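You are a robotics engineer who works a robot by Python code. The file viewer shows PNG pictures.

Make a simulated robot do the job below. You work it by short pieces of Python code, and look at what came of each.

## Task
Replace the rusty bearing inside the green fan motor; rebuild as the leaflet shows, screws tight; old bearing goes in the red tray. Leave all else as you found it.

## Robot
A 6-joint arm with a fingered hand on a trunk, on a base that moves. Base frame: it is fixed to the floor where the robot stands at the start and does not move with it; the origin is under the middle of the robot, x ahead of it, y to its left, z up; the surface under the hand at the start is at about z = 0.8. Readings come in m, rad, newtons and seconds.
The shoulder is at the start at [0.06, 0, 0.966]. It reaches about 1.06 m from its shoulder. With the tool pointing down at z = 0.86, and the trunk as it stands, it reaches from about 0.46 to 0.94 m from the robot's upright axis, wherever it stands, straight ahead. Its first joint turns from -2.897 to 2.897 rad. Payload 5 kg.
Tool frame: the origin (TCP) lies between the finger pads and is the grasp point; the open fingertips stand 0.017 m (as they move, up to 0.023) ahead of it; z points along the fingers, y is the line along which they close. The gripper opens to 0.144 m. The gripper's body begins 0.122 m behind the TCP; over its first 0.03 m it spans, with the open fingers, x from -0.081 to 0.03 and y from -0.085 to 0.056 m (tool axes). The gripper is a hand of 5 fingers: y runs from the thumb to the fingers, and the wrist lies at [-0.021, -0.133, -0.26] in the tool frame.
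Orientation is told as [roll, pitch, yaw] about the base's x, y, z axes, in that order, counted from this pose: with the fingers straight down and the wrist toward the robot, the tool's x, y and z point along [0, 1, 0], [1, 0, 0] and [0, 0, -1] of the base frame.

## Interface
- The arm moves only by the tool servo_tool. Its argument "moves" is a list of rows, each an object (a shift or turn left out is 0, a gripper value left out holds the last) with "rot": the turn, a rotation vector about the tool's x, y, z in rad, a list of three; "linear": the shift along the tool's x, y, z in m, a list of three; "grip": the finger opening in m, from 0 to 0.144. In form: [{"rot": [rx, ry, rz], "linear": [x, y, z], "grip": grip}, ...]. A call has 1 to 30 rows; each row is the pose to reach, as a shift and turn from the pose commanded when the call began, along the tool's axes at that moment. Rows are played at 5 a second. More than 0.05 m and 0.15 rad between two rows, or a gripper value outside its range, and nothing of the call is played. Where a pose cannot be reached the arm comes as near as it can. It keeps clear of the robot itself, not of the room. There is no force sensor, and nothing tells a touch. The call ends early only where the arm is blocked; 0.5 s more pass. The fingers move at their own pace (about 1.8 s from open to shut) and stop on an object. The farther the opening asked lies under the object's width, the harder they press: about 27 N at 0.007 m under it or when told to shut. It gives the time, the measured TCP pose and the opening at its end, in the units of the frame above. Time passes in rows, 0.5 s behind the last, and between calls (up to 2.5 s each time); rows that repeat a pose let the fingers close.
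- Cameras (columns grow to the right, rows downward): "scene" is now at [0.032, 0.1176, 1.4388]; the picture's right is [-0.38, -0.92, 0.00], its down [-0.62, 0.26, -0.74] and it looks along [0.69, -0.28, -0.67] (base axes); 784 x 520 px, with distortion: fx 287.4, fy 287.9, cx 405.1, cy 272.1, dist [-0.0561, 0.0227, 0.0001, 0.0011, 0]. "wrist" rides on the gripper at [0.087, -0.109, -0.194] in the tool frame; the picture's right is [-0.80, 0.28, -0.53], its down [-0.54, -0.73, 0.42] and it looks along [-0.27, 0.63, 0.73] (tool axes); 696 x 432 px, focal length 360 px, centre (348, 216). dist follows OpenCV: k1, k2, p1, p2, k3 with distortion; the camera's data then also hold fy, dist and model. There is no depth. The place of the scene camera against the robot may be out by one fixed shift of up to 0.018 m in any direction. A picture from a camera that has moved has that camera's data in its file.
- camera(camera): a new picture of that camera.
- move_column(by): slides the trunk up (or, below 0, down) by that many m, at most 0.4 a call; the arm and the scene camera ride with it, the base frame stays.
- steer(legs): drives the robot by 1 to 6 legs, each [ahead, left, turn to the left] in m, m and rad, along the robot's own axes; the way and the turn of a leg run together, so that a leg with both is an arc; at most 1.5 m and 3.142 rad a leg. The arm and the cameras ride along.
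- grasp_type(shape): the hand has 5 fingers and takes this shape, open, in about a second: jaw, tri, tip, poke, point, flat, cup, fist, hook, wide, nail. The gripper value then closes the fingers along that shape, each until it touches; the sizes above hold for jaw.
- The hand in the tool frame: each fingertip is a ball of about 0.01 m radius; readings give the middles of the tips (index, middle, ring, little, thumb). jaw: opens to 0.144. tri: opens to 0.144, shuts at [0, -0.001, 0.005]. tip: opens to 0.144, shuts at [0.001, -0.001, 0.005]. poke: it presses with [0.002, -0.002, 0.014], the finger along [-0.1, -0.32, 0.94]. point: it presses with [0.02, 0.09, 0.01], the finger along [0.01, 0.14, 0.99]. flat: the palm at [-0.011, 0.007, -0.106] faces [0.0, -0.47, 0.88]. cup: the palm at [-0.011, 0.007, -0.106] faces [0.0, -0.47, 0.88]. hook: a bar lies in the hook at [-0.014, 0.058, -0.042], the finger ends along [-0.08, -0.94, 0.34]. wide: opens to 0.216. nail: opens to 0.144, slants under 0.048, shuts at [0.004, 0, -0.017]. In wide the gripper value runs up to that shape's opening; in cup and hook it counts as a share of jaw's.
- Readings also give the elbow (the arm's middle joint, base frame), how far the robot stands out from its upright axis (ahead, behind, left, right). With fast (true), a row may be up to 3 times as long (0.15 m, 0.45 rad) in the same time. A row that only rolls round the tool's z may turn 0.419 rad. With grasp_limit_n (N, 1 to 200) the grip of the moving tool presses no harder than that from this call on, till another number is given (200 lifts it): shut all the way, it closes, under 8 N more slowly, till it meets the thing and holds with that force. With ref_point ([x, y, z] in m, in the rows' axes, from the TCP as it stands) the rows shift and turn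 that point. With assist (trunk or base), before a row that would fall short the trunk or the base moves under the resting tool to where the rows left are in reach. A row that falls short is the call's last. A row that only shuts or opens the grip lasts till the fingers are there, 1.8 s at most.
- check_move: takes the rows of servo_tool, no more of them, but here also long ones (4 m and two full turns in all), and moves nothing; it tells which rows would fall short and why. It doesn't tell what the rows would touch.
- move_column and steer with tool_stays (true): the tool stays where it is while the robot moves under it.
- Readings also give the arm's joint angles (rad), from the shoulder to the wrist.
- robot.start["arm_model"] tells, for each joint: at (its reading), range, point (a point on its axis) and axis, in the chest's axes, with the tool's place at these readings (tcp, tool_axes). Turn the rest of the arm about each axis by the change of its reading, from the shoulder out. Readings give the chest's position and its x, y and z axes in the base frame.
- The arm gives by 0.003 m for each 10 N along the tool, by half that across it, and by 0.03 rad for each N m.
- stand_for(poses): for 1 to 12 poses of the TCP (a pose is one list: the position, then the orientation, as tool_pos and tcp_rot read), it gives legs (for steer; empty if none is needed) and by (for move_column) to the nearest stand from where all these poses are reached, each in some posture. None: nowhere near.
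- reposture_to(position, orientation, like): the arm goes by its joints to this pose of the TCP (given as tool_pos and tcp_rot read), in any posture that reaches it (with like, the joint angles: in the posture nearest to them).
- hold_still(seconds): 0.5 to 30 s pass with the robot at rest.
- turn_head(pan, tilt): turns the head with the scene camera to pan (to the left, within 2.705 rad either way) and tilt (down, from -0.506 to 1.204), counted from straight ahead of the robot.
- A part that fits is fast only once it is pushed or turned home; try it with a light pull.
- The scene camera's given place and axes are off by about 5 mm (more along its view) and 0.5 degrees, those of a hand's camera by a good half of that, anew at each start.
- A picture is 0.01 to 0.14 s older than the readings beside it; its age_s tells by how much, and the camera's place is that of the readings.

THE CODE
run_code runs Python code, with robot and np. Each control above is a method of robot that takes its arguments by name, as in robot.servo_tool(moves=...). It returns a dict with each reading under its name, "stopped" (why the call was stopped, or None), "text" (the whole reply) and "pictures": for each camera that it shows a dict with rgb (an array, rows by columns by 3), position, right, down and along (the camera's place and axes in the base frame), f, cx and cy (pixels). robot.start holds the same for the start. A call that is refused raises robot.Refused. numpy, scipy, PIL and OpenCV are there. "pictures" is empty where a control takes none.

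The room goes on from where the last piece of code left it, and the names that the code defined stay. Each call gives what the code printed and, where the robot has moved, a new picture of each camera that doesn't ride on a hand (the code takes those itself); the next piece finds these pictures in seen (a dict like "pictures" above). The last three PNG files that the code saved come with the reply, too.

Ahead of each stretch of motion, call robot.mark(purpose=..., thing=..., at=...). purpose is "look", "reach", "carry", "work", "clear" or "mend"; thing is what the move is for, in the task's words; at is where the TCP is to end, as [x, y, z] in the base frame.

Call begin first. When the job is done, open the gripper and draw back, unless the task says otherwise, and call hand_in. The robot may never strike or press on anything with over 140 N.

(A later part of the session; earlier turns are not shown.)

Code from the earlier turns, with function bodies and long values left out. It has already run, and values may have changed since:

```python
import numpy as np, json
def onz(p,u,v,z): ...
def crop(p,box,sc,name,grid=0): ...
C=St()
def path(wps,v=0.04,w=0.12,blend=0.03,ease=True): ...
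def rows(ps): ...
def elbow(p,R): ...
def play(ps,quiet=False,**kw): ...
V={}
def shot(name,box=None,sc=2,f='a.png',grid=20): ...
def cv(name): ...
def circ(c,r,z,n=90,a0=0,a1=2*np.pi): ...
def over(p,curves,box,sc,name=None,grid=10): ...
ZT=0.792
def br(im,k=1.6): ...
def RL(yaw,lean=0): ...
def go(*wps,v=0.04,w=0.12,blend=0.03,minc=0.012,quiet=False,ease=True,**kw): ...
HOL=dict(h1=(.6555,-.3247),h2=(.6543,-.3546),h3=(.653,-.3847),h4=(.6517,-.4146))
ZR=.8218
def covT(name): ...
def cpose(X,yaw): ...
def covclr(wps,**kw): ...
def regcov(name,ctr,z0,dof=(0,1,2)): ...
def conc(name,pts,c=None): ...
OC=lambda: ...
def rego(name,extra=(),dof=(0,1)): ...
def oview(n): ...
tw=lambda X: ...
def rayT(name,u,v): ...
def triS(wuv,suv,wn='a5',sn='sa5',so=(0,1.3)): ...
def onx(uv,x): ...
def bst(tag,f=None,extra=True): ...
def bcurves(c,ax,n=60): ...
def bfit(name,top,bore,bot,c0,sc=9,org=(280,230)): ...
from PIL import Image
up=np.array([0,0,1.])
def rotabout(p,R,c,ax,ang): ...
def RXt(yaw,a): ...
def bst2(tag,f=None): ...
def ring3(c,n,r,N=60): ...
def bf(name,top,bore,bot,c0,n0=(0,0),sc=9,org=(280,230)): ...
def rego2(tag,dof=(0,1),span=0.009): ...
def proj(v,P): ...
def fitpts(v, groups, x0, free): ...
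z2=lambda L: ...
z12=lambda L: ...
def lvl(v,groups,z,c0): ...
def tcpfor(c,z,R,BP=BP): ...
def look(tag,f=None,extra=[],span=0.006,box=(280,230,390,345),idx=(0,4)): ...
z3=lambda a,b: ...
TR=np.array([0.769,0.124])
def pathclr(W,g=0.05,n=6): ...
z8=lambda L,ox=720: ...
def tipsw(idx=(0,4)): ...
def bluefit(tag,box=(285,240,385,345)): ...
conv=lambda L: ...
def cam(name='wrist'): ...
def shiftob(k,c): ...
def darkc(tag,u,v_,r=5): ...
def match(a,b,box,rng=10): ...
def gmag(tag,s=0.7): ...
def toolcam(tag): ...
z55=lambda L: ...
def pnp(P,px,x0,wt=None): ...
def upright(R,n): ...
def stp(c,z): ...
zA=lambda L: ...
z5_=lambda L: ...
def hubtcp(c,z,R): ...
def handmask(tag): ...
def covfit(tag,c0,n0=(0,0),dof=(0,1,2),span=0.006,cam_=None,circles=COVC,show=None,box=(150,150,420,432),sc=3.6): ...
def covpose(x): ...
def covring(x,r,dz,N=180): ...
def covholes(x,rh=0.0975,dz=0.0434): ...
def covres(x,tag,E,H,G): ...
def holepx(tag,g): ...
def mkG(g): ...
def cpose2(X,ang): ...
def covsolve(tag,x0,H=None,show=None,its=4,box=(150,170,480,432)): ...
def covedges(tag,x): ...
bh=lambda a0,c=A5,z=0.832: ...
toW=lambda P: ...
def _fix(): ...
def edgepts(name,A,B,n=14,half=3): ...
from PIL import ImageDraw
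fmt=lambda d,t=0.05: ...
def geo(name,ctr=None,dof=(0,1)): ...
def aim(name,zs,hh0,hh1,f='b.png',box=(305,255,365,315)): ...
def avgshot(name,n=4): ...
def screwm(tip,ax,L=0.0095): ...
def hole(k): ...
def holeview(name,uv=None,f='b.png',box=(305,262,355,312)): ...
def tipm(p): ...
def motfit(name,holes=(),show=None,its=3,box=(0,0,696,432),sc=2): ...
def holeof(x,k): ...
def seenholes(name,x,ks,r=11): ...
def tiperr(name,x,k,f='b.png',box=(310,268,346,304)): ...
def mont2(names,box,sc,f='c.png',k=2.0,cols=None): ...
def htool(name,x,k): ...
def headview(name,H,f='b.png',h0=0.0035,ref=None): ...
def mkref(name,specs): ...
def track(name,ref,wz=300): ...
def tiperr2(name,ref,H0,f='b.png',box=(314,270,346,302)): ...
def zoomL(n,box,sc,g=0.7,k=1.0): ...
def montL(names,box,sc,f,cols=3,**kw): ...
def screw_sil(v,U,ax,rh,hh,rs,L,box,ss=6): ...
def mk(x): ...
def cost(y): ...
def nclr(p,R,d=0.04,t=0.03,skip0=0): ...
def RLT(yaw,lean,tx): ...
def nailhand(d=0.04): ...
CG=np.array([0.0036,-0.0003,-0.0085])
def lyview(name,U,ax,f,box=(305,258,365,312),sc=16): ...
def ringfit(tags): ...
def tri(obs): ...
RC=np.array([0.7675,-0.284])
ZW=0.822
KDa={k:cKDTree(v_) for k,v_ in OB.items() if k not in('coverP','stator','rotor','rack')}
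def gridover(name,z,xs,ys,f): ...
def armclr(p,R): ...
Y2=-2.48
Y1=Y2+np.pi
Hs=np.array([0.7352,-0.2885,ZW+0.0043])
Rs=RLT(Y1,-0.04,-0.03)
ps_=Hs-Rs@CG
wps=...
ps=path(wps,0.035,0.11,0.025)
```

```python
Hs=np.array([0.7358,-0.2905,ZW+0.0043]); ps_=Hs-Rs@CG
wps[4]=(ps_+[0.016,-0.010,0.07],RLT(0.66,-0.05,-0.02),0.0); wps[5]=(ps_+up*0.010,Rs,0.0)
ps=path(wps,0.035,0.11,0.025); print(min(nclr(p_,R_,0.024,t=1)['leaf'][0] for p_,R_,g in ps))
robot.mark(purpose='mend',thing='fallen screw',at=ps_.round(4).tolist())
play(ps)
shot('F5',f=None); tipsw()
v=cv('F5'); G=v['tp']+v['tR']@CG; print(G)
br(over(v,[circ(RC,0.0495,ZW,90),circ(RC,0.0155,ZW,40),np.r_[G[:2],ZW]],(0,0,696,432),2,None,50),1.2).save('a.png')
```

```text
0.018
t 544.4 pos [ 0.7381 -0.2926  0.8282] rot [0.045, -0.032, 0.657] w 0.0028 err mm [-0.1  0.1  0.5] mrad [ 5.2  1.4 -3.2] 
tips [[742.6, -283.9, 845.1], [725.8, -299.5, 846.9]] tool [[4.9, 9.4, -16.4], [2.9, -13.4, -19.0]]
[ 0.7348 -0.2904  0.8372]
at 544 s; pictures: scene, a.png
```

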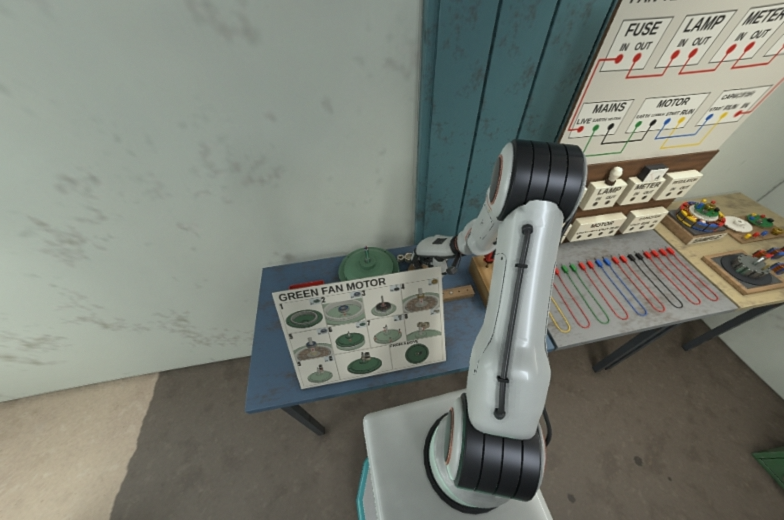

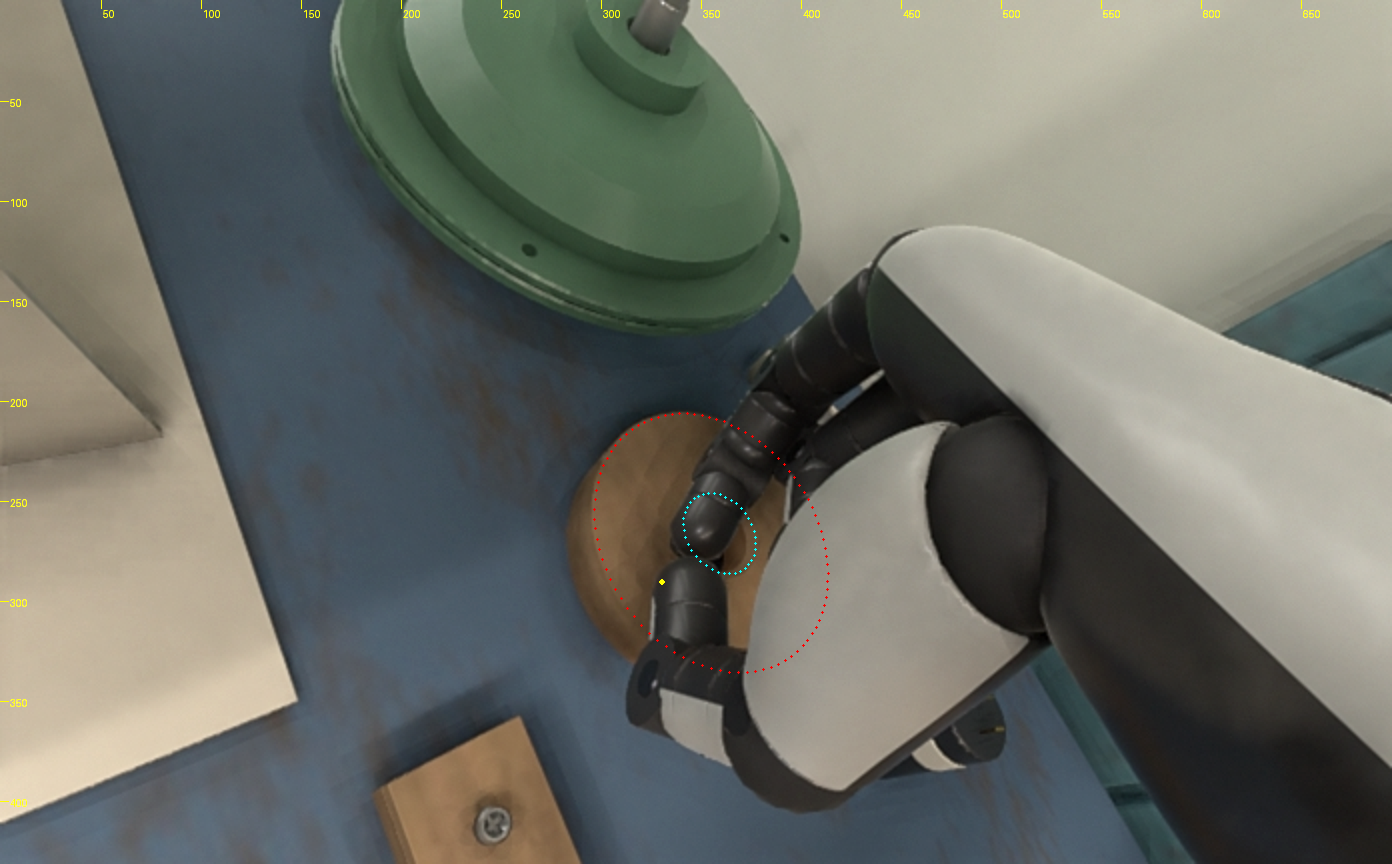

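```python
p1=C.p+[0.0008,0,-0.0108]
play([(p1+up*0.006,C.R,0.0),(p1+up*0.003,C.R,0.0),(p1+up*0.001,C.R,0.0),(p1,C.R,0.0)])
print(C.last['gripper_width'])
play([(p1,C.R,0.007),(p1,C.R,0.011),(p1,C.R,0.015),(p1,C.R,0.018),(p1,C.R,0.018)])
shot('F6',f=None); tipsw()
montL(['F6'],(300,240,400,330),10,'g9.png',cols=1,k=1.3)
```

```text
t 546.1 pos [ 0.7393 -0.2927  0.8175] rot [0.045, -0.033, 0.659] w 0.0028 err mm [0.3 0.  0.6] mrad [ 5.8  0.7 -1.2] 
0.0028
t 548.3 pos [ 0.7393 -0.2927  0.8175] rot [0.045, -0.033, 0.659] w 0.0163 err mm [0.3 0.  0.6] mrad [ 5.8  0.7 -1.2] 
tips [[752.9, -277.8, 834.5], [721.8, -303.4, 834.7]] tool [[4.2, 20.4, -16.2], [3.0, -19.8, -17.7]]
at 548 s; pictures: scene, g9.png
```

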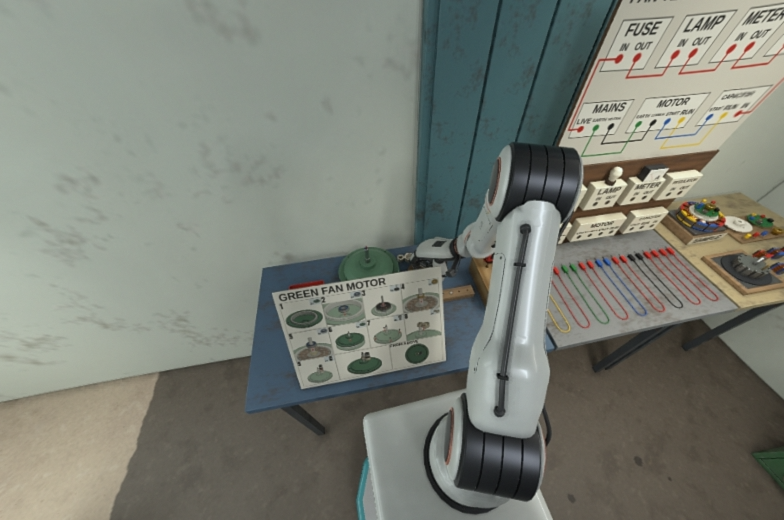

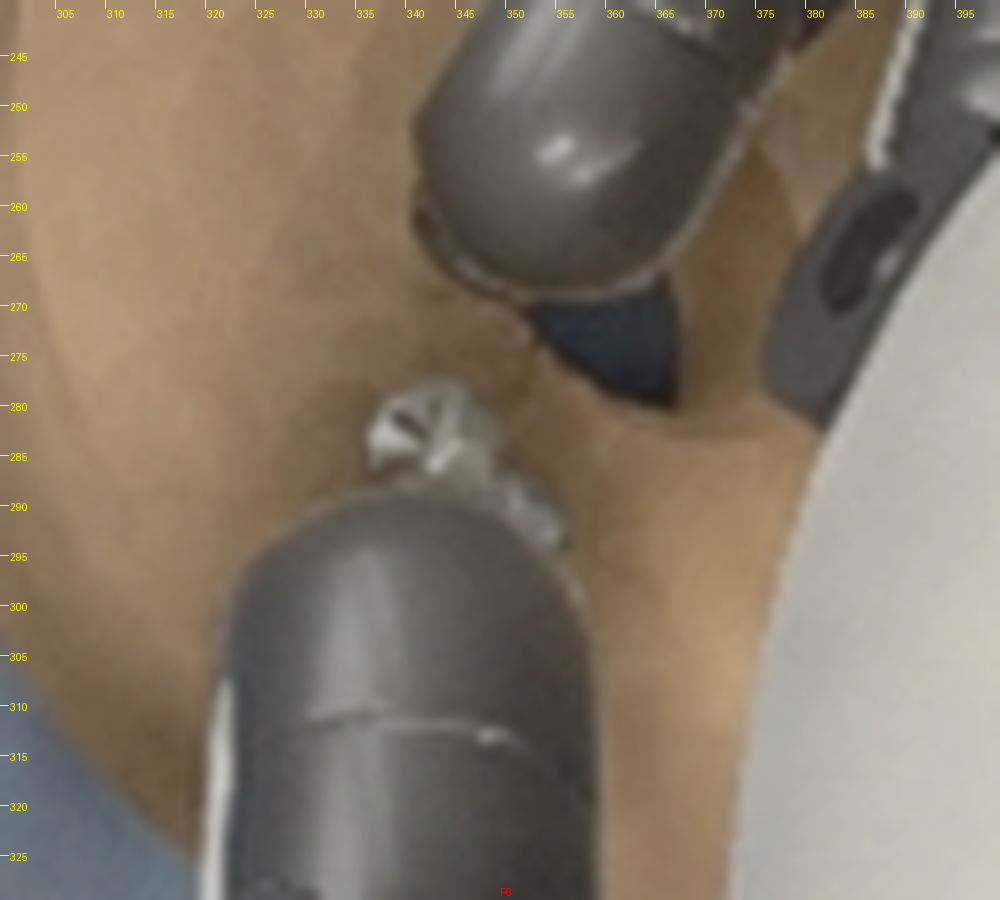

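```python
NE=np.array([0.0052,-0.0003,-0.0042])   # middle between the nail edges
for h in ('h1','h2'):
    for yaw in (0.5,0.66,0.85,-2.1,-2.38):
        R_=RLT(yaw,0.35,-0.08); p_=np.r_[HOL[h],ZR+0.004]-R_@NE; c=nclr(p_,R_,0.042,0.03); c.pop('rackb',None); c.pop('table'); print(h,yaw,c,{k:x_ for k,x_ in armclr(p_,R_).items() if x_<0.04})
for k,yaw,lean in (('FR',0.74,0.13),('FR',0.74,0.2),('FR',0.62,0.15),('NR',-0.81,0.14),('NR',-0.81,0.2),('NR',-0.95,0.14)):
    R_=RLT(yaw,lean,-0.08); p_=hole(k)+up*0.006-R_@NE; c=nclr(p_,R_,0.036,0.03); c.pop('table'); print(k,yaw,lean,c,{k:x_ for k,x_ in armclr(p_,R_).items() if x_<0.04})
```

```text
h1 0.5 {'leaf': (0.029, 45)} {}
h1 0.66 {} {}
h1 0.85 {} {}
h1 -2.1 {'ring': (0.029, 6)} {}
h1 -2.38 {'ring': (0.023, 6)} {}
h2 0.5 {} {}
h2 0.66 {} {}
h2 0.85 {} {}
h2 -2.1 {} {}
h2 -2.38 {'ring': (0.03, 6)} {}
FR 0.74 0.13 {'wall': (0.018, 25), 'dome': (0.005, 0)} {}
FR 0.74 0.2 {'wall': (0.024, 25), 'dome': (0.005, 0)} {}
FR 0.62 0.15 {'wall': (0.021, 25), 'dome': (0.004, 1)} {}
NR -0.81 0.14 {'leaf': (-0.0, 43), 'dome': (0.005, 0)} {'leaf': 0.01}
NR -0.81 0.2 {'leaf': (0.009, 43), 'dome': (0.004, 0)} {'leaf': 0.014}
NR -0.95 0.14 {'leaf': (0.016, 43), 'dome': (0.004, 1)} {'leaf': 0.018}
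at 548 s; pictures: none, as the robot has not moved
```

```python
def pcheck(ps,d=0.04,t=0.02,skip=()):
    out={}
    for p_,R_,g in ps:
        c={k:x_[0] for k,x_ in nclr(p_,R_,d,t=1).items()}; c.update({'arm_'+k:x_ for k,x_ in armclr(p_,R_).items()})
        for k,x_ in c.items():
            if k not in skip and x_<t and (k not in out or x_<out[k][0]): out[k]=(x_,p_.round(3).tolist())
    t_=robot.check_move(moves=rows(ps[:30]))['text'].split('\n')[0]; print(len(ps),out,t_); return out,t_
Rk1=RLT(0.76,0.35,-0.08); X1=np.r_[HOL['h1'],ZR+0.004]; pk=X1-Rk1@NE
wps=[(C.p+[0.001,-0.001,0.028],C.R,0.018),(np.array([0.70,-0.325,0.87]),RLT(0.76,0.12,-0.05),0.02),(pk+up*0.035,Rk1,0.02),(pk+up*0.010,Rk1,0.02)]
ps=path(wps,0.025,0.08,0.015); o_,t_=pcheck(ps,skip=('table',))
assert 'every' in t_ and o_.get('leaf',(1,))[0]>0.012
robot.mark(purpose='reach',thing='screw',at=pk.round(4).tolist())
play(ps)
shot('G0',f='a.png'); tipsw()
def aim2(name,zs,h0,f,box=(310,258,366,308),NE_=None):
    p=cv(name);N=p['tp']+p['tR']@NE;print('N',N.round(4))
    br(over(p,[circ(N[:2],.0042,zs+h0+0.004,24),circ(N[:2],.0042,zs+h0,24),circ(N[:2],.0029,zs,16)],box,16,None,5),1.6).save(f)
aim2('G0',ZR,0.002,'h0.png')
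```

```text
9 {'leaf': (0.016, [0.735, -0.298, 0.847]), 'ring': (0.013, [0.739, -0.293, 0.828]), 'rackb': (0.009, [0.66, -0.329, 0.834])} would fall short: row 7, 8, 9 (row 7: joint 6 at its end (1 is at the shoulder); short by 0.012 m and 0.07 rad; another posture of the arm reaches the last pose; with assist the robot looks for a place from which the rows are in reach)
Traceback (most recent call last):
  File "code380", line 11, in <module>
    assert 'every' in t_ and o_.get('leaf',(1,))[0]>0.012
           ^^^^^^^^^^^^^^^^^^^^^^^^^^^^^^^^^^^^^^^^^^^^^^
AssertionError
at 548 s; pictures: scene
```

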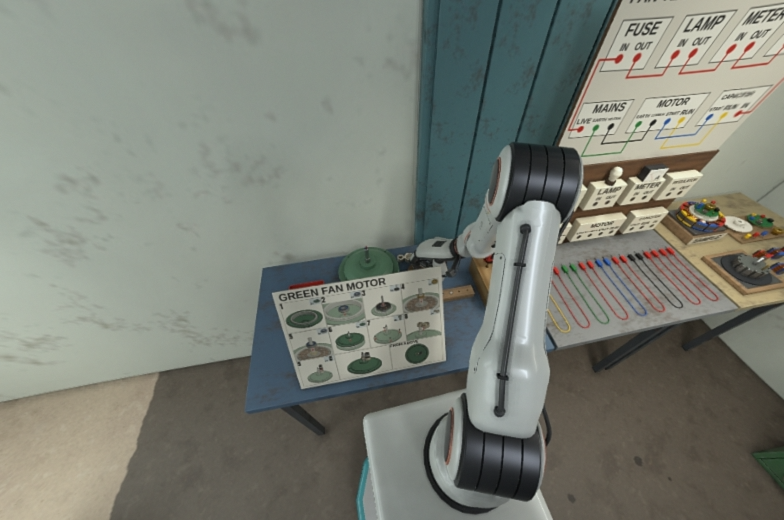

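```python
print(C.last['joint angles'])
for h in ('h1','h2'):
  for yaw in (0.5,0.66,0.8,0.95,1.1):
    out=[]
    for lean in (0.2,0.27,0.35):
        R_=RLT(yaw,lean,-0.08); p_=np.r_[HOL[h],ZR+0.004]-R_@NE
        t=robot.check_move(moves=rows([(p_+up*0.03,R_,0.02),(p_,R_,0.02)]))['text'].split('\n')[0]
        c=nclr(p_,R_,0.042,1); out.append((lean,'ok' if 'every' in t else t[t.find('joint'):][:7],min(c['leaf'][0],c['yel'][0],c['red'][0])))
    print(h,yaw,out)
```

```text
[0.415, 0.737, 0.0, 1.88, 1.11, 0.733, -2.386]
h1 0.5 [(0.2, 'joint 6', 0.029), (0.27, 'joint 6', 0.029), (0.35, 'joint 6', 0.029)]
h1 0.66 [(0.2, 'joint 6', 0.046), (0.27, 'joint 6', 0.042), (0.35, 'joint 6', 0.04)]
h1 0.8 [(0.2, 'joint 6', 0.063), (0.27, 'joint 6', 0.06), (0.35, 'joint 6', 0.056)]
h1 0.95 [(0.2, 'ok', 0.049), (0.27, 'joint 6', 0.06), (0.35, 'joint 6', 0.067)]
h1 1.1 [(0.2, 'ok', 0.037), (0.27, 'joint 6', 0.045), (0.35, 'joint 6', 0.056)]
h2 0.5 [(0.2, 'joint 6', 0.044), (0.27, 'joint 6', 0.039), (0.35, 'joint 6', 0.034)]
h2 0.66 [(0.2, 'joint 6', 0.042), (0.27, 'joint 6', 0.052), (0.35, 'joint 6', 0.056)]
h2 0.8 [(0.2, 'ok', 0.035), (0.27, 'joint 6', 0.044), (0.35, 'joint 6', 0.054)]
h2 0.95 [(0.2, 'ok', 0.025), (0.27, 'joint 6', 0.035), (0.35, 'joint 6', 0.045)]
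h2 1.1 [(0.2, 'ok', 0.014), (0.27, 'joint 6', 0.021), (0.35, 'joint 6', 0.031)]
at 548 s; pictures: scene
```

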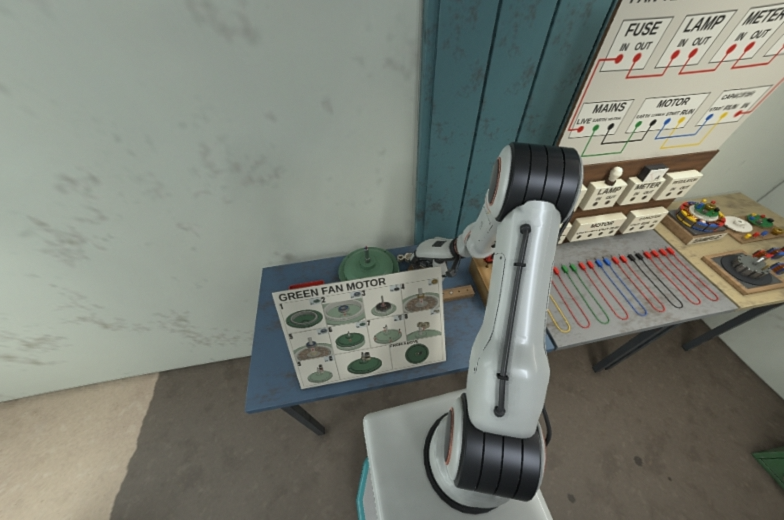

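```python
X2=np.r_[HOL['h2'],ZR+0.004]
for yaw,lean,tx in ((0.9,0.25,-0.07),(0.9,0.22,-0.07),(0.88,0.2,-0.07)):
    Rk1=RLT(yaw,lean,tx); pk=X2-Rk1@NE
    wps=[(C.p+[0.001,-0.002,0.028],C.R,0.018),(np.array([0.70,-0.335,0.87]),RLT(0.82,0.08,-0.05),0.02),(pk+up*0.035,Rk1,0.02),(pk+up*0.010,Rk1,0.02)]
    ps=path(wps,0.025,0.08,0.015); o_,t_=pcheck(ps+[(pk,Rk1,0.02)],skip=('table',))
    if 'every' in t_: break
assert 'every' in t_ and o_.get('leaf',(1,))[0]>0.012
print(yaw,lean)
robot.mark(purpose='reach',thing='screw',at=pk.round(4).tolist())
play(ps)
shot('G0',f='a.png'); tipsw(); print(C.last['joint angles'])
def aim2(name,zs,h0,f,box=(310,258,366,308),NE_=None):
    p=cv(name);N=p['tp']+p['tR']@NE;print('N',N.round(4))
    br(over(p,[circ(N[:2],.0042,zs+h0+0.004,24),circ(N[:2],.0042,zs+h0,24),circ(N[:2],.0029,zs,16)],box,16,None,5),1.6).save(f)
aim2('G0',ZR,0.002,'h0.png')
```

```text
10 {'leaf': (0.019, [0.739, -0.294, 0.828]), 'ring': (0.013, [0.739, -0.294, 0.828]), 'rackb': (-0.001, [0.659, -0.358, 0.823])} would fall short: row 8, 9, 10 (row 8: joint 6 at its end (1 is at the shoulder); short by 0.008 m and 0.017 rad; another posture of the arm reaches the last pose; with assist the robot looks for a place from which the rows are in reach)
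9 {'leaf': (0.019, [0.739, -0.294, 0.829]), 'ring': (0.014, [0.739, -0.294, 0.829]), 'rackb': (-0.001, [0.659, -0.358, 0.823])} would fall short: row 9 (row 9: joint 6 at its end (1 is at the shoulder); short by 0.011 m and 0.017 rad; another posture of the arm reaches the last pose; with assist the robot looks for a place from which the rows are in reach)
9 {'leaf': (0.019, [0.739, -0.294, 0.829]), 'ring': (0.013, [0.739, -0.294, 0.829]), 'rackb': (-0.001, [0.659, -0.358, 0.823])} every row is in reach
0.88 0.2
t 550.4 pos [ 0.6584 -0.3581  0.8327] rot [-0.199, -0.067, 0.891] w 0.0192 err mm [-0.8 -0.2 -0. ] mrad [-0.3  2.2 -2.8] 
tips [[664.2, -339.2, 847.6], [639.5, -371.1, 847.8]] tool [[4.6, 19.3, -14.8], [3.1, -20.9, -17.5]]
[0.618, 0.609, 0.0, 2.108, 1.162, 0.831, -3.014]
N [ 0.6535 -0.3547  0.8356]
at 550 s; pictures: scene, a.png, h0.png
```

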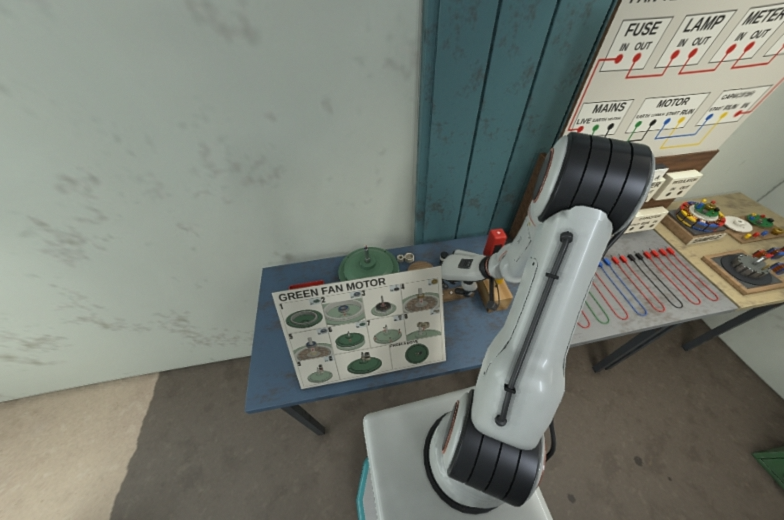

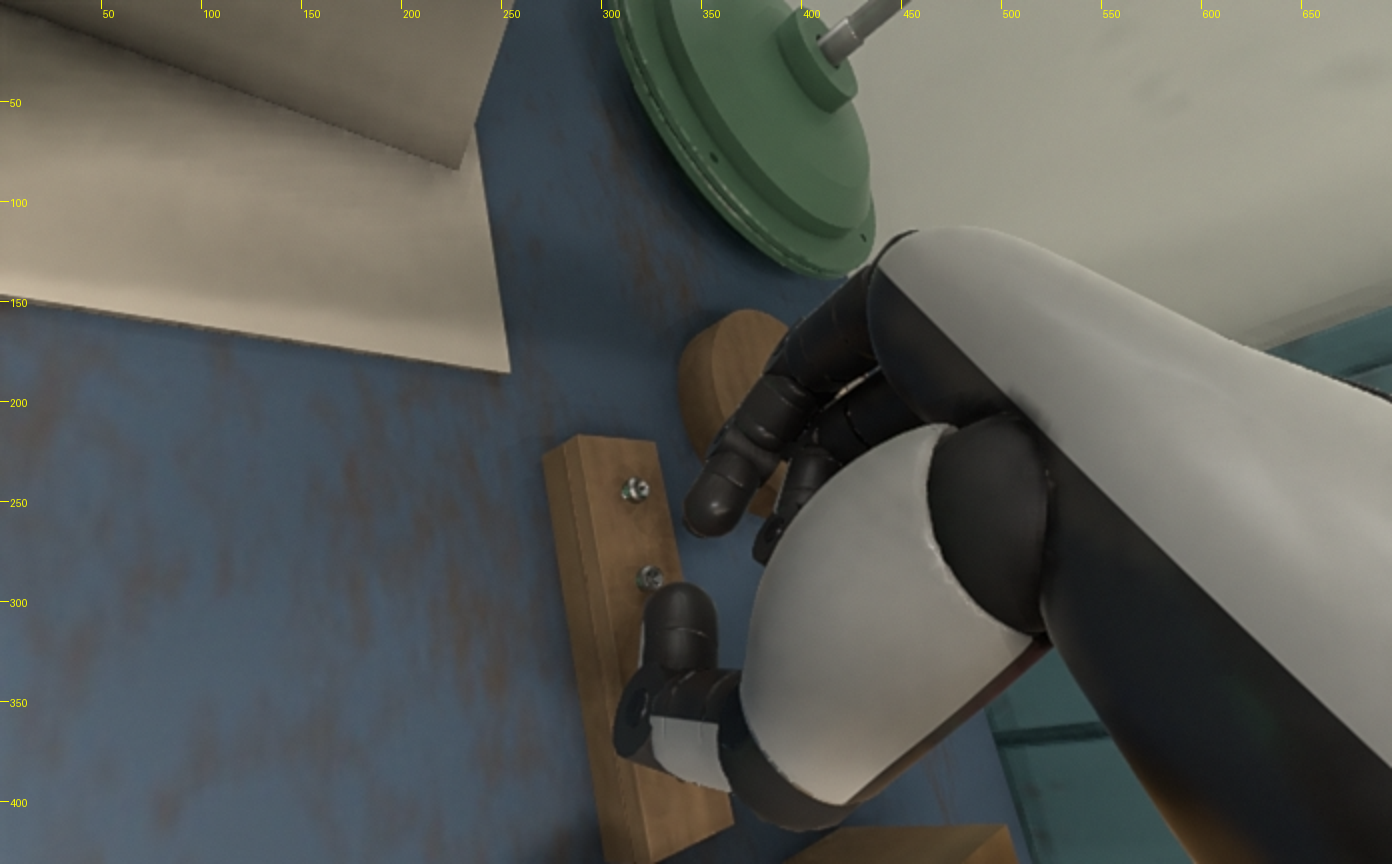

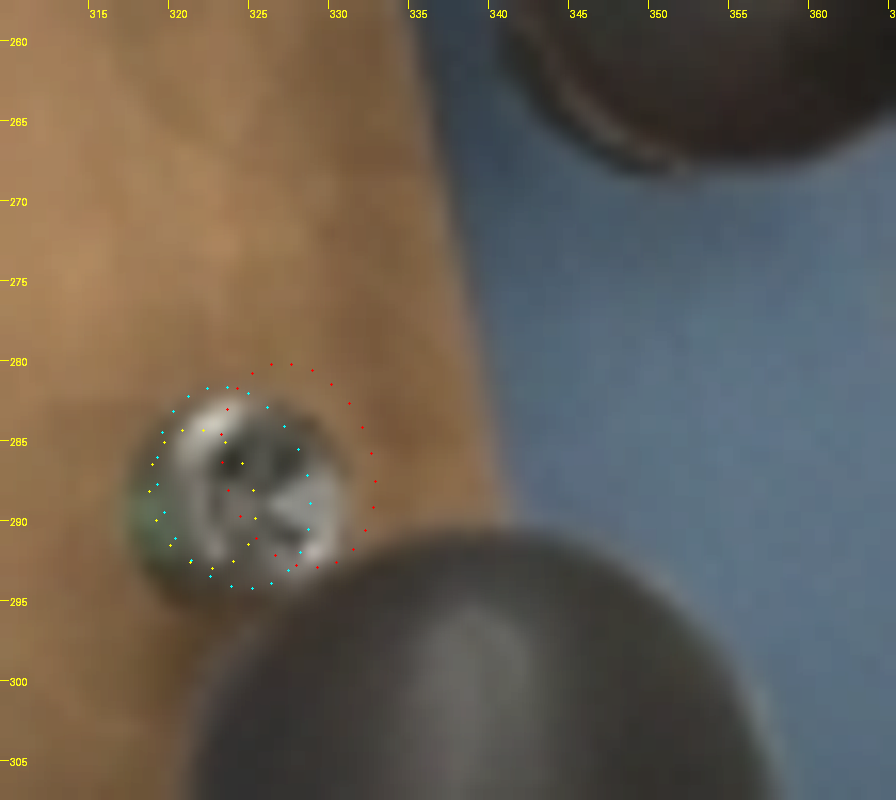

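```python
import inspect
avgshot('G1',4); aim2('G1',ZR,0.002,'a.png'); br(crop(V['G1'],(0,0,696,432),2,None,50),1.4).save('b.png'); br(crop(V['G1'],(296,248,376,318),14,None,5),1.7).save('c.png'); print(C.last['text'])
```

```text
N [ 0.6535 -0.3547  0.8356]
t: 550.4
tool_pos: [0.6584, -0.3581, 0.8327]
tcp_rot: [-0.199, -0.067, 0.891]
gripper_width: 0.0192
shape: nail
fingertips: [[0.0046, 0.0193, -0.0148], [-0.0131, -0.0061, -0.0672], [-0.0362, -0.0099, -0.0781], [-0.0513, -0.0109, -0.0865], [0.0031, -0.0209, -0.0175]]
joint angles: [0.618, 0.609, 0.0, 2.108, 1.162, 0.831, -3.014]
elbow: [0.3727, -0.3354, 1.4409]
joints allow a turn about the tool's z of: [0.0, -0.524]
trunk travel left (down, up): [-0.582, 0.008]
robot x, y, heading: [0.1212, -0.199, -0.003]
stands out: [0.604, 0.319, 0.319, 0.322]
chest position: [0.1233, -0.2004, 1.1719]
chest axes: [[1.0, -0.0016, -0.0009], [0.0016, 1.0, 0.0003], [0.0009, -0.0003, 1.0]]
head pan, tilt: [-0.248, 0.901]
at 550 s; pictures: a.png, b.png, c.png
```

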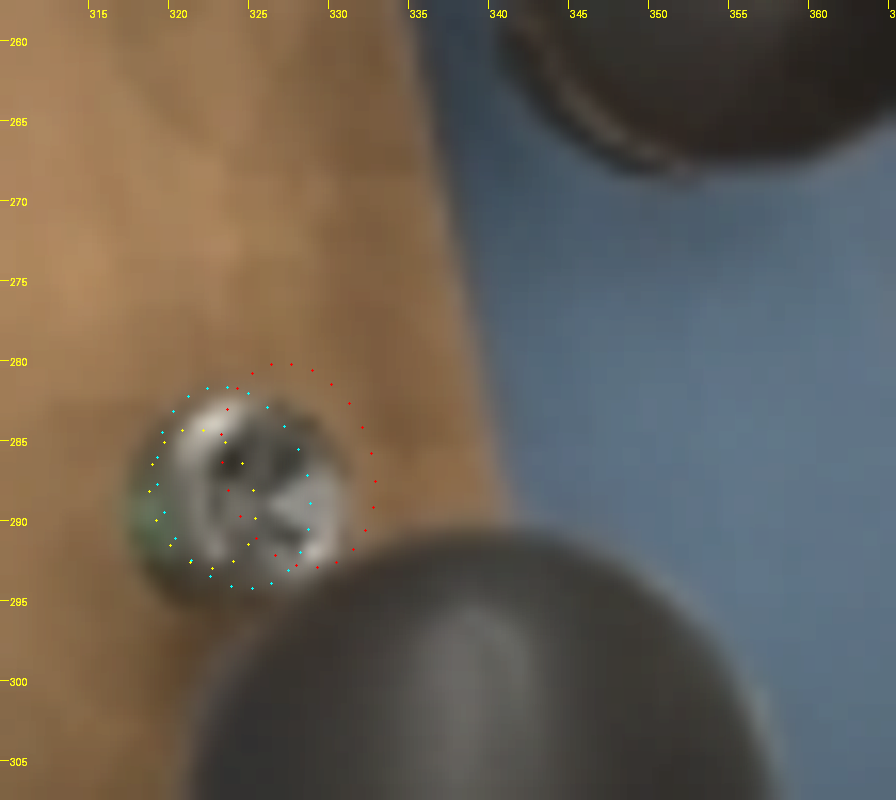

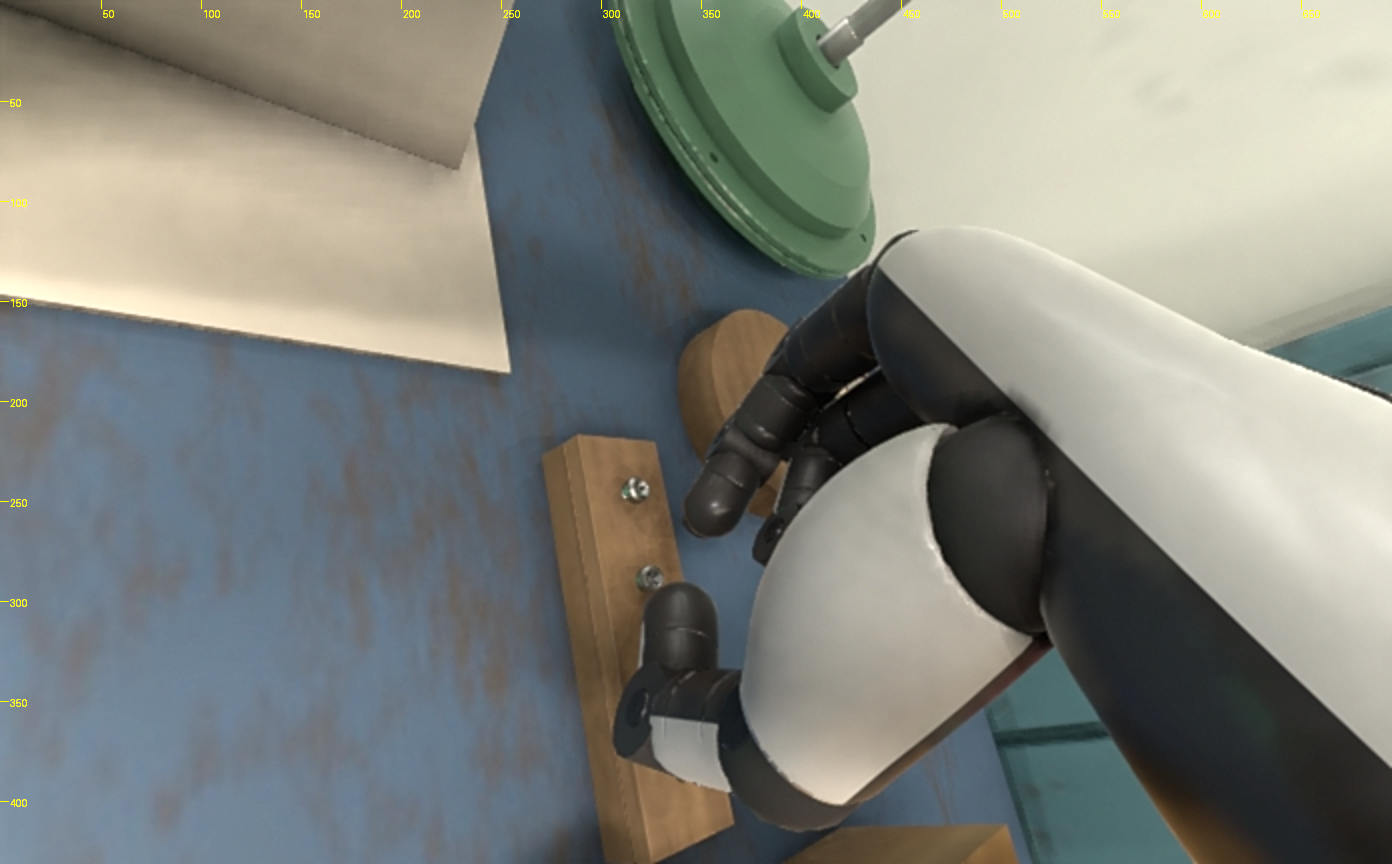

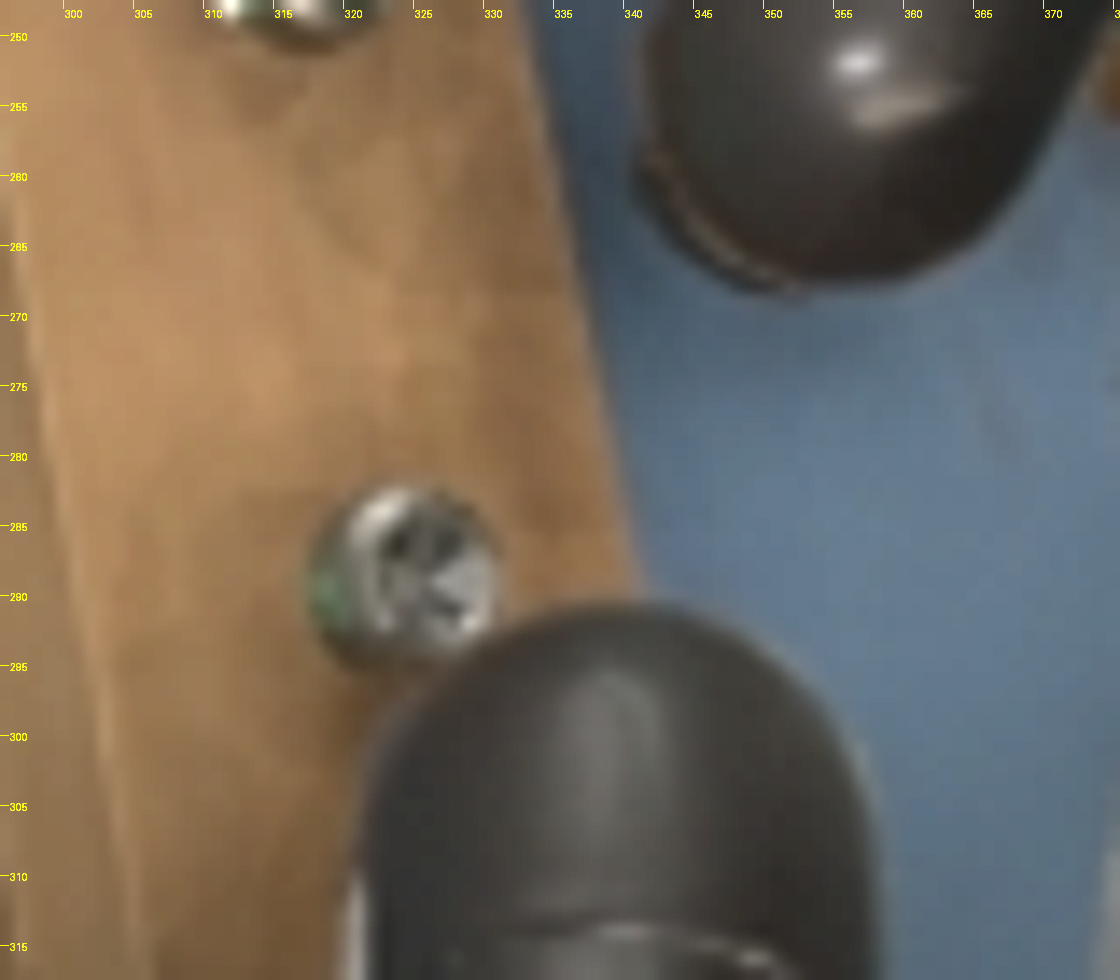

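```python
X=np.r_[HOL['h2'],ZR+0.002]
L_=[]
for n in V:
    try:
        v=cv(n); uv=proj(v,X)[0]; d=np.linalg.norm(v['position']-X); los=(v['position']-X)/d
        if 10<uv[0]<686 and 10<uv[1]<422 and (X-v['position'])@v['along']>0 and d<0.33: L_.append((n,uv.round(0).tolist(),round(d,3),round(np.degrees(np.arccos(los[2])))))
    except Exception as e: pass
print(L_)
```

```text
[('b0', [323.0, 292.0], 0.253, 37), ('b1', [330.0, 288.0], 0.242, 38), ('b2', [334.0, 288.0], 0.237, 39), ('b3', [335.0, 288.0], 0.238, 39), ('b4', [335.0, 286.0], 0.239, 39), ('b5', [335.0, 285.0], 0.239, 39), ('b6', [334.0, 290.0], 0.238, 39), ('b7', [335.0, 288.0], 0.24, 39), ('b8', [337.0, 287.0], 0.239, 39), ('b9', [337.0, 287.0], 0.239, 39), ('b10', [317.0, 294.0], 0.26, 36), ('b12', [332.0, 292.0], 0.243, 35), ('b13', [339.0, 289.0], 0.241, 36), ('b14', [343.0, 287.0], 0.237, 37), ('b15', [344.0, 286.0], 0.237, 37), ('b16', [320.0, 298.0], 0.261, 33), ('f0', [338.0, 332.0], 0.254, 33), ('f1', [346.0, 327.0], 0.246, 38), ('f2', [346.0, 330.0], 0.243, 38), ('f3', [354.0, 329.0], 0.236, 39), ('f4', [329.0, 333.0], 0.261, 35), ('i0', [294.0, 252.0], 0.242, 37), ('i1', [302.0, 249.0], 0.238, 38), ('i2', [312.0, 246.0], 0.229, 40), ('i3', [286.0, 256.0], 0.252, 36), ('l0', [380.0, 344.0], 0.272, 41), ('l1', [391.0, 341.0], 0.265, 43), ('l2', [400.0, 340.0], 0.261, 44), ('l3', [372.0, 346.0], 0.281, 40), ('D0', [388.0, 344.0], 0.268, 42), ('D1', [404.0, 340.0], 0.261, 45), ('D2', [403.0, 341.0], 0.26, 45), ('D3', [380.0, 343.0], 0.275, 41), ('D3b', [380.0, 343.0], 0.275, 41), ('E0', [331.0, 335.0], 0.239, 34), ('E1', [342.0, 332.0], 0.227, 35), ('E2', [342.0, 331.0], 0.227, 35), ('E3', [325.0, 336.0], 0.245, 33), ('G0', [325.0, 288.0], 0.244, 44), ('G1', [325.0, 288.0], 0.244, 44)]
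at 550 s; pictures: none, as the robot has not moved
```

```python
names=['i0','i3','l0','l3','D0','D3b','E0','E3','G1']
ims=[]
for n in names:
    v=cv(n); u,w_=proj(v,X)[0].round().astype(int); box=(u-16,w_-16,u+16,w_+16)
    im=br(over(v,[circ(X[:2],.0042,ZR,24),circ(X[:2],.0042,ZR+.004,24)],box,14,None,5),1.6); ImageDraw.Draw(im).text((200,430),n,fill=(255,0,0)); ims.append(im)
W_=Image.new('RGB',(448*3,448*3))
for i,im in enumerate(ims): W_.paste(im,(448*(i%3),448*(i//3)))
W_.save('a.png')
```

```text
at 550 s; pictures: a.png
```

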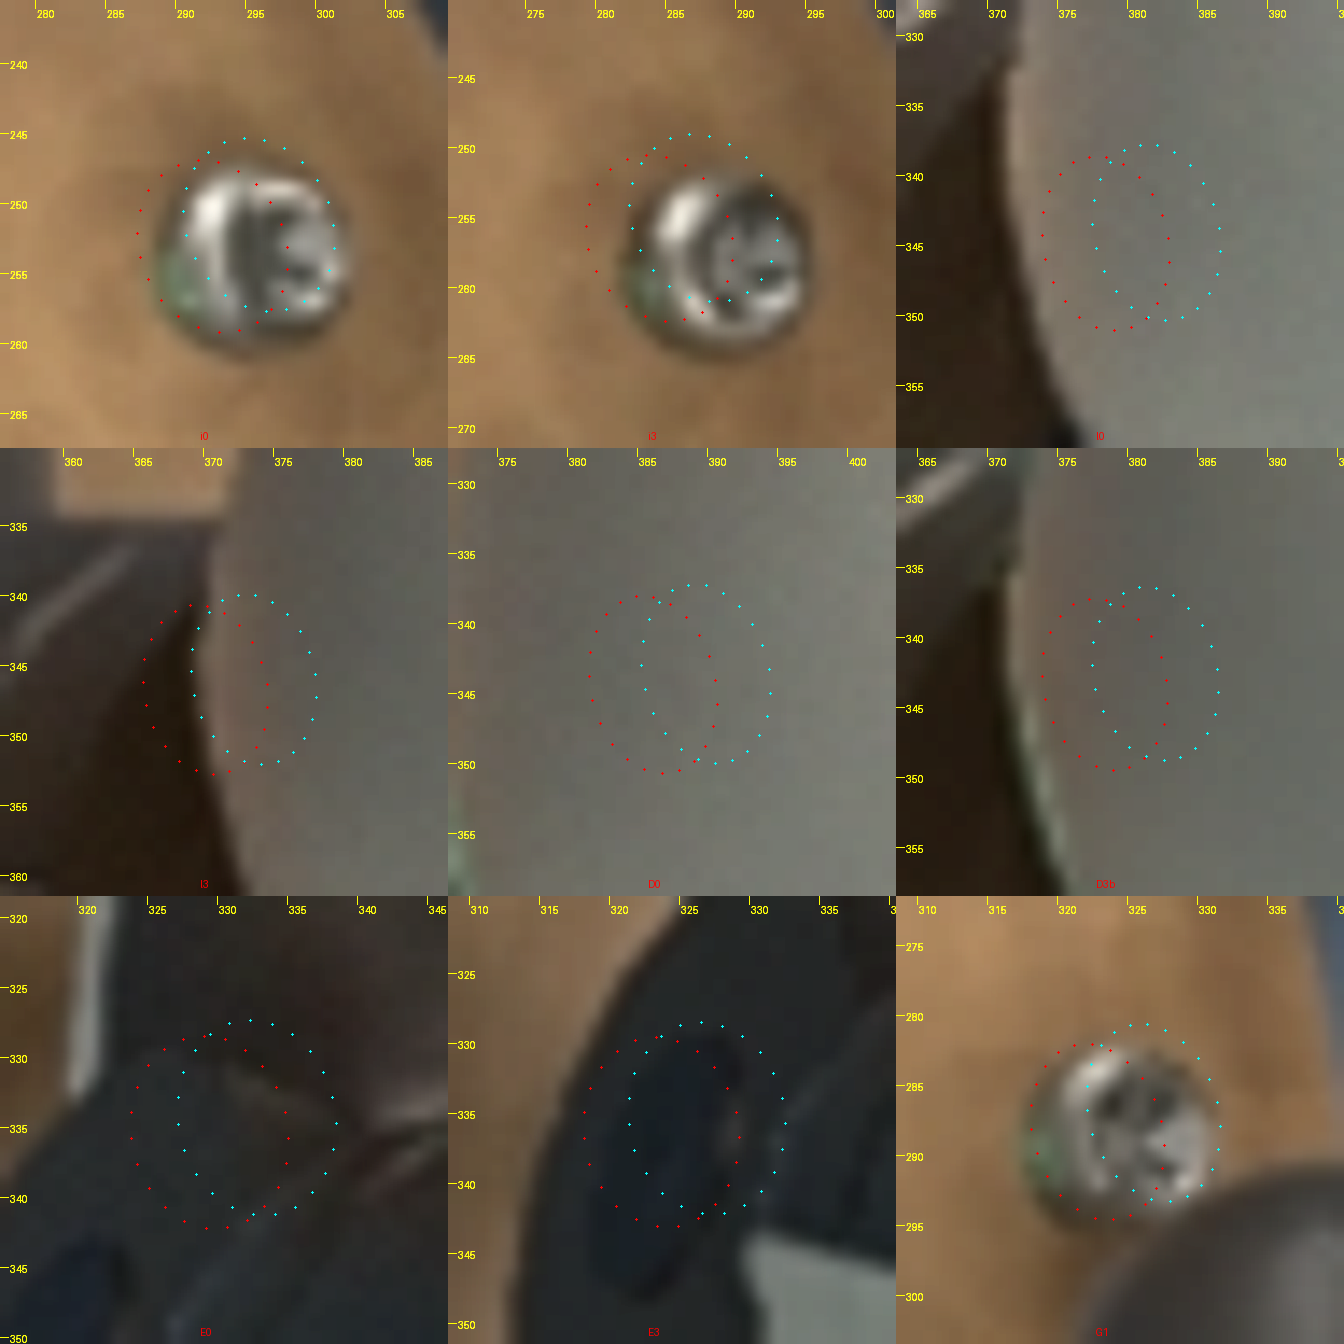

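```python
NE2=np.array([0.0058,-0.0003,-0.0042])
v=cv('G1'); N=v['tp']+v['tR']@NE2; Xh=onz(v,324.2,289,ZR+0.0025); e=np.r_[Xh[:2]-N[:2],ZR+0.0024-N[2]]; print(Xh,(e*1000).round(1))
pk2=C.p+e
robot.mark(purpose='reach',thing='screw in the rack',at=pk2.tolist())
go((pk2,C.R,0.016),v=0.008,minc=-1,grasp_limit_n=5)
avgshot('G2',3); aim2('G2',ZR,0.0005,'a.png'); tipsw()
```

```text
[ 0.6529 -0.3555  0.8243] [ -0.2  -1.1 -11.2]
t 551.3 pos [ 0.6596 -0.359   0.8234] rot [-0.191, -0.063, 0.889] w 0.0165 err mm [0.6 0.  1.9] mrad [ 1.6 10.9 -4.3] 
N [ 0.6539 -0.3559  0.8266]
tips [[665.3, -340.7, 840.0], [642.1, -370.6, 838.7]] tool [[4.0, 18.8, -16.5], [3.0, -19.0, -17.4]]
at 551 s; pictures: scene, a.png
```

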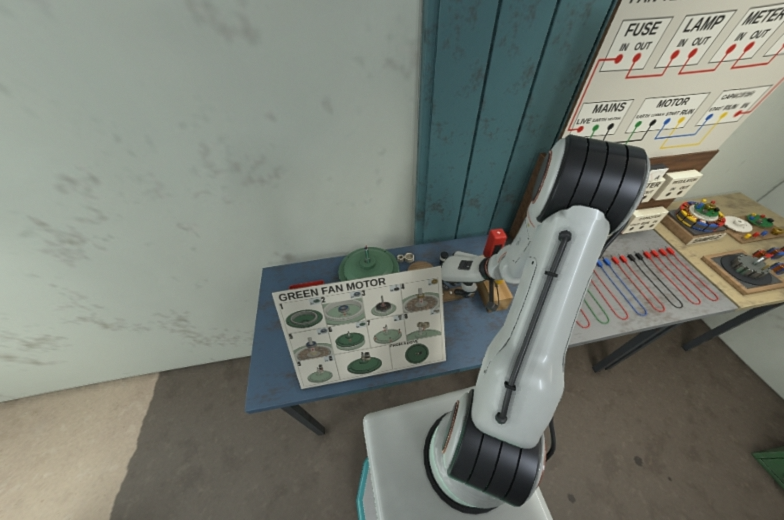

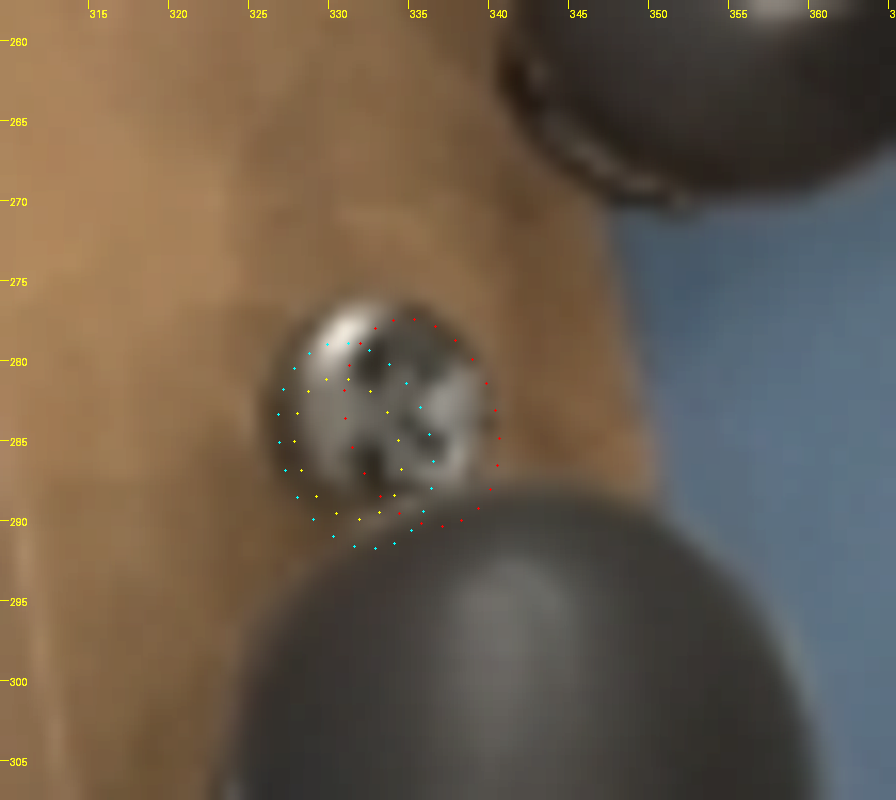

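```python
pk3=C.p+C.R@np.array([0,0.0004,0])+[0,0,-0.002]
robot.mark(purpose='reach',thing='screw in the rack',at=pk3.tolist())
play([(pk3,C.R,0.016),(pk3,C.R,0.0)],grasp_limit_n=5)
avgshot('G3',3); aim2('G3',ZR,0.0005,'a.png'); tipsw(); br(crop(V['G3'],(310,258,366,308),16,None,5),2.0).save('b.png')
```

```text
t 553.0 pos [ 0.6598 -0.3591  0.8219] rot [-0.191, -0.063, 0.889] w 0.0 err mm [ 0.5 -0.4  2.4] mrad [ 1.6 10.9 -4.3] 
N [ 0.6548 -0.3557  0.8249]
tips [[659.8, -347.7, 836.4], [646.0, -365.4, 838.9]] tool [[4.4, 9.8, -15.0], [3.2, -12.5, -18.8]]
at 553 s; pictures: scene, a.png, b.png
```

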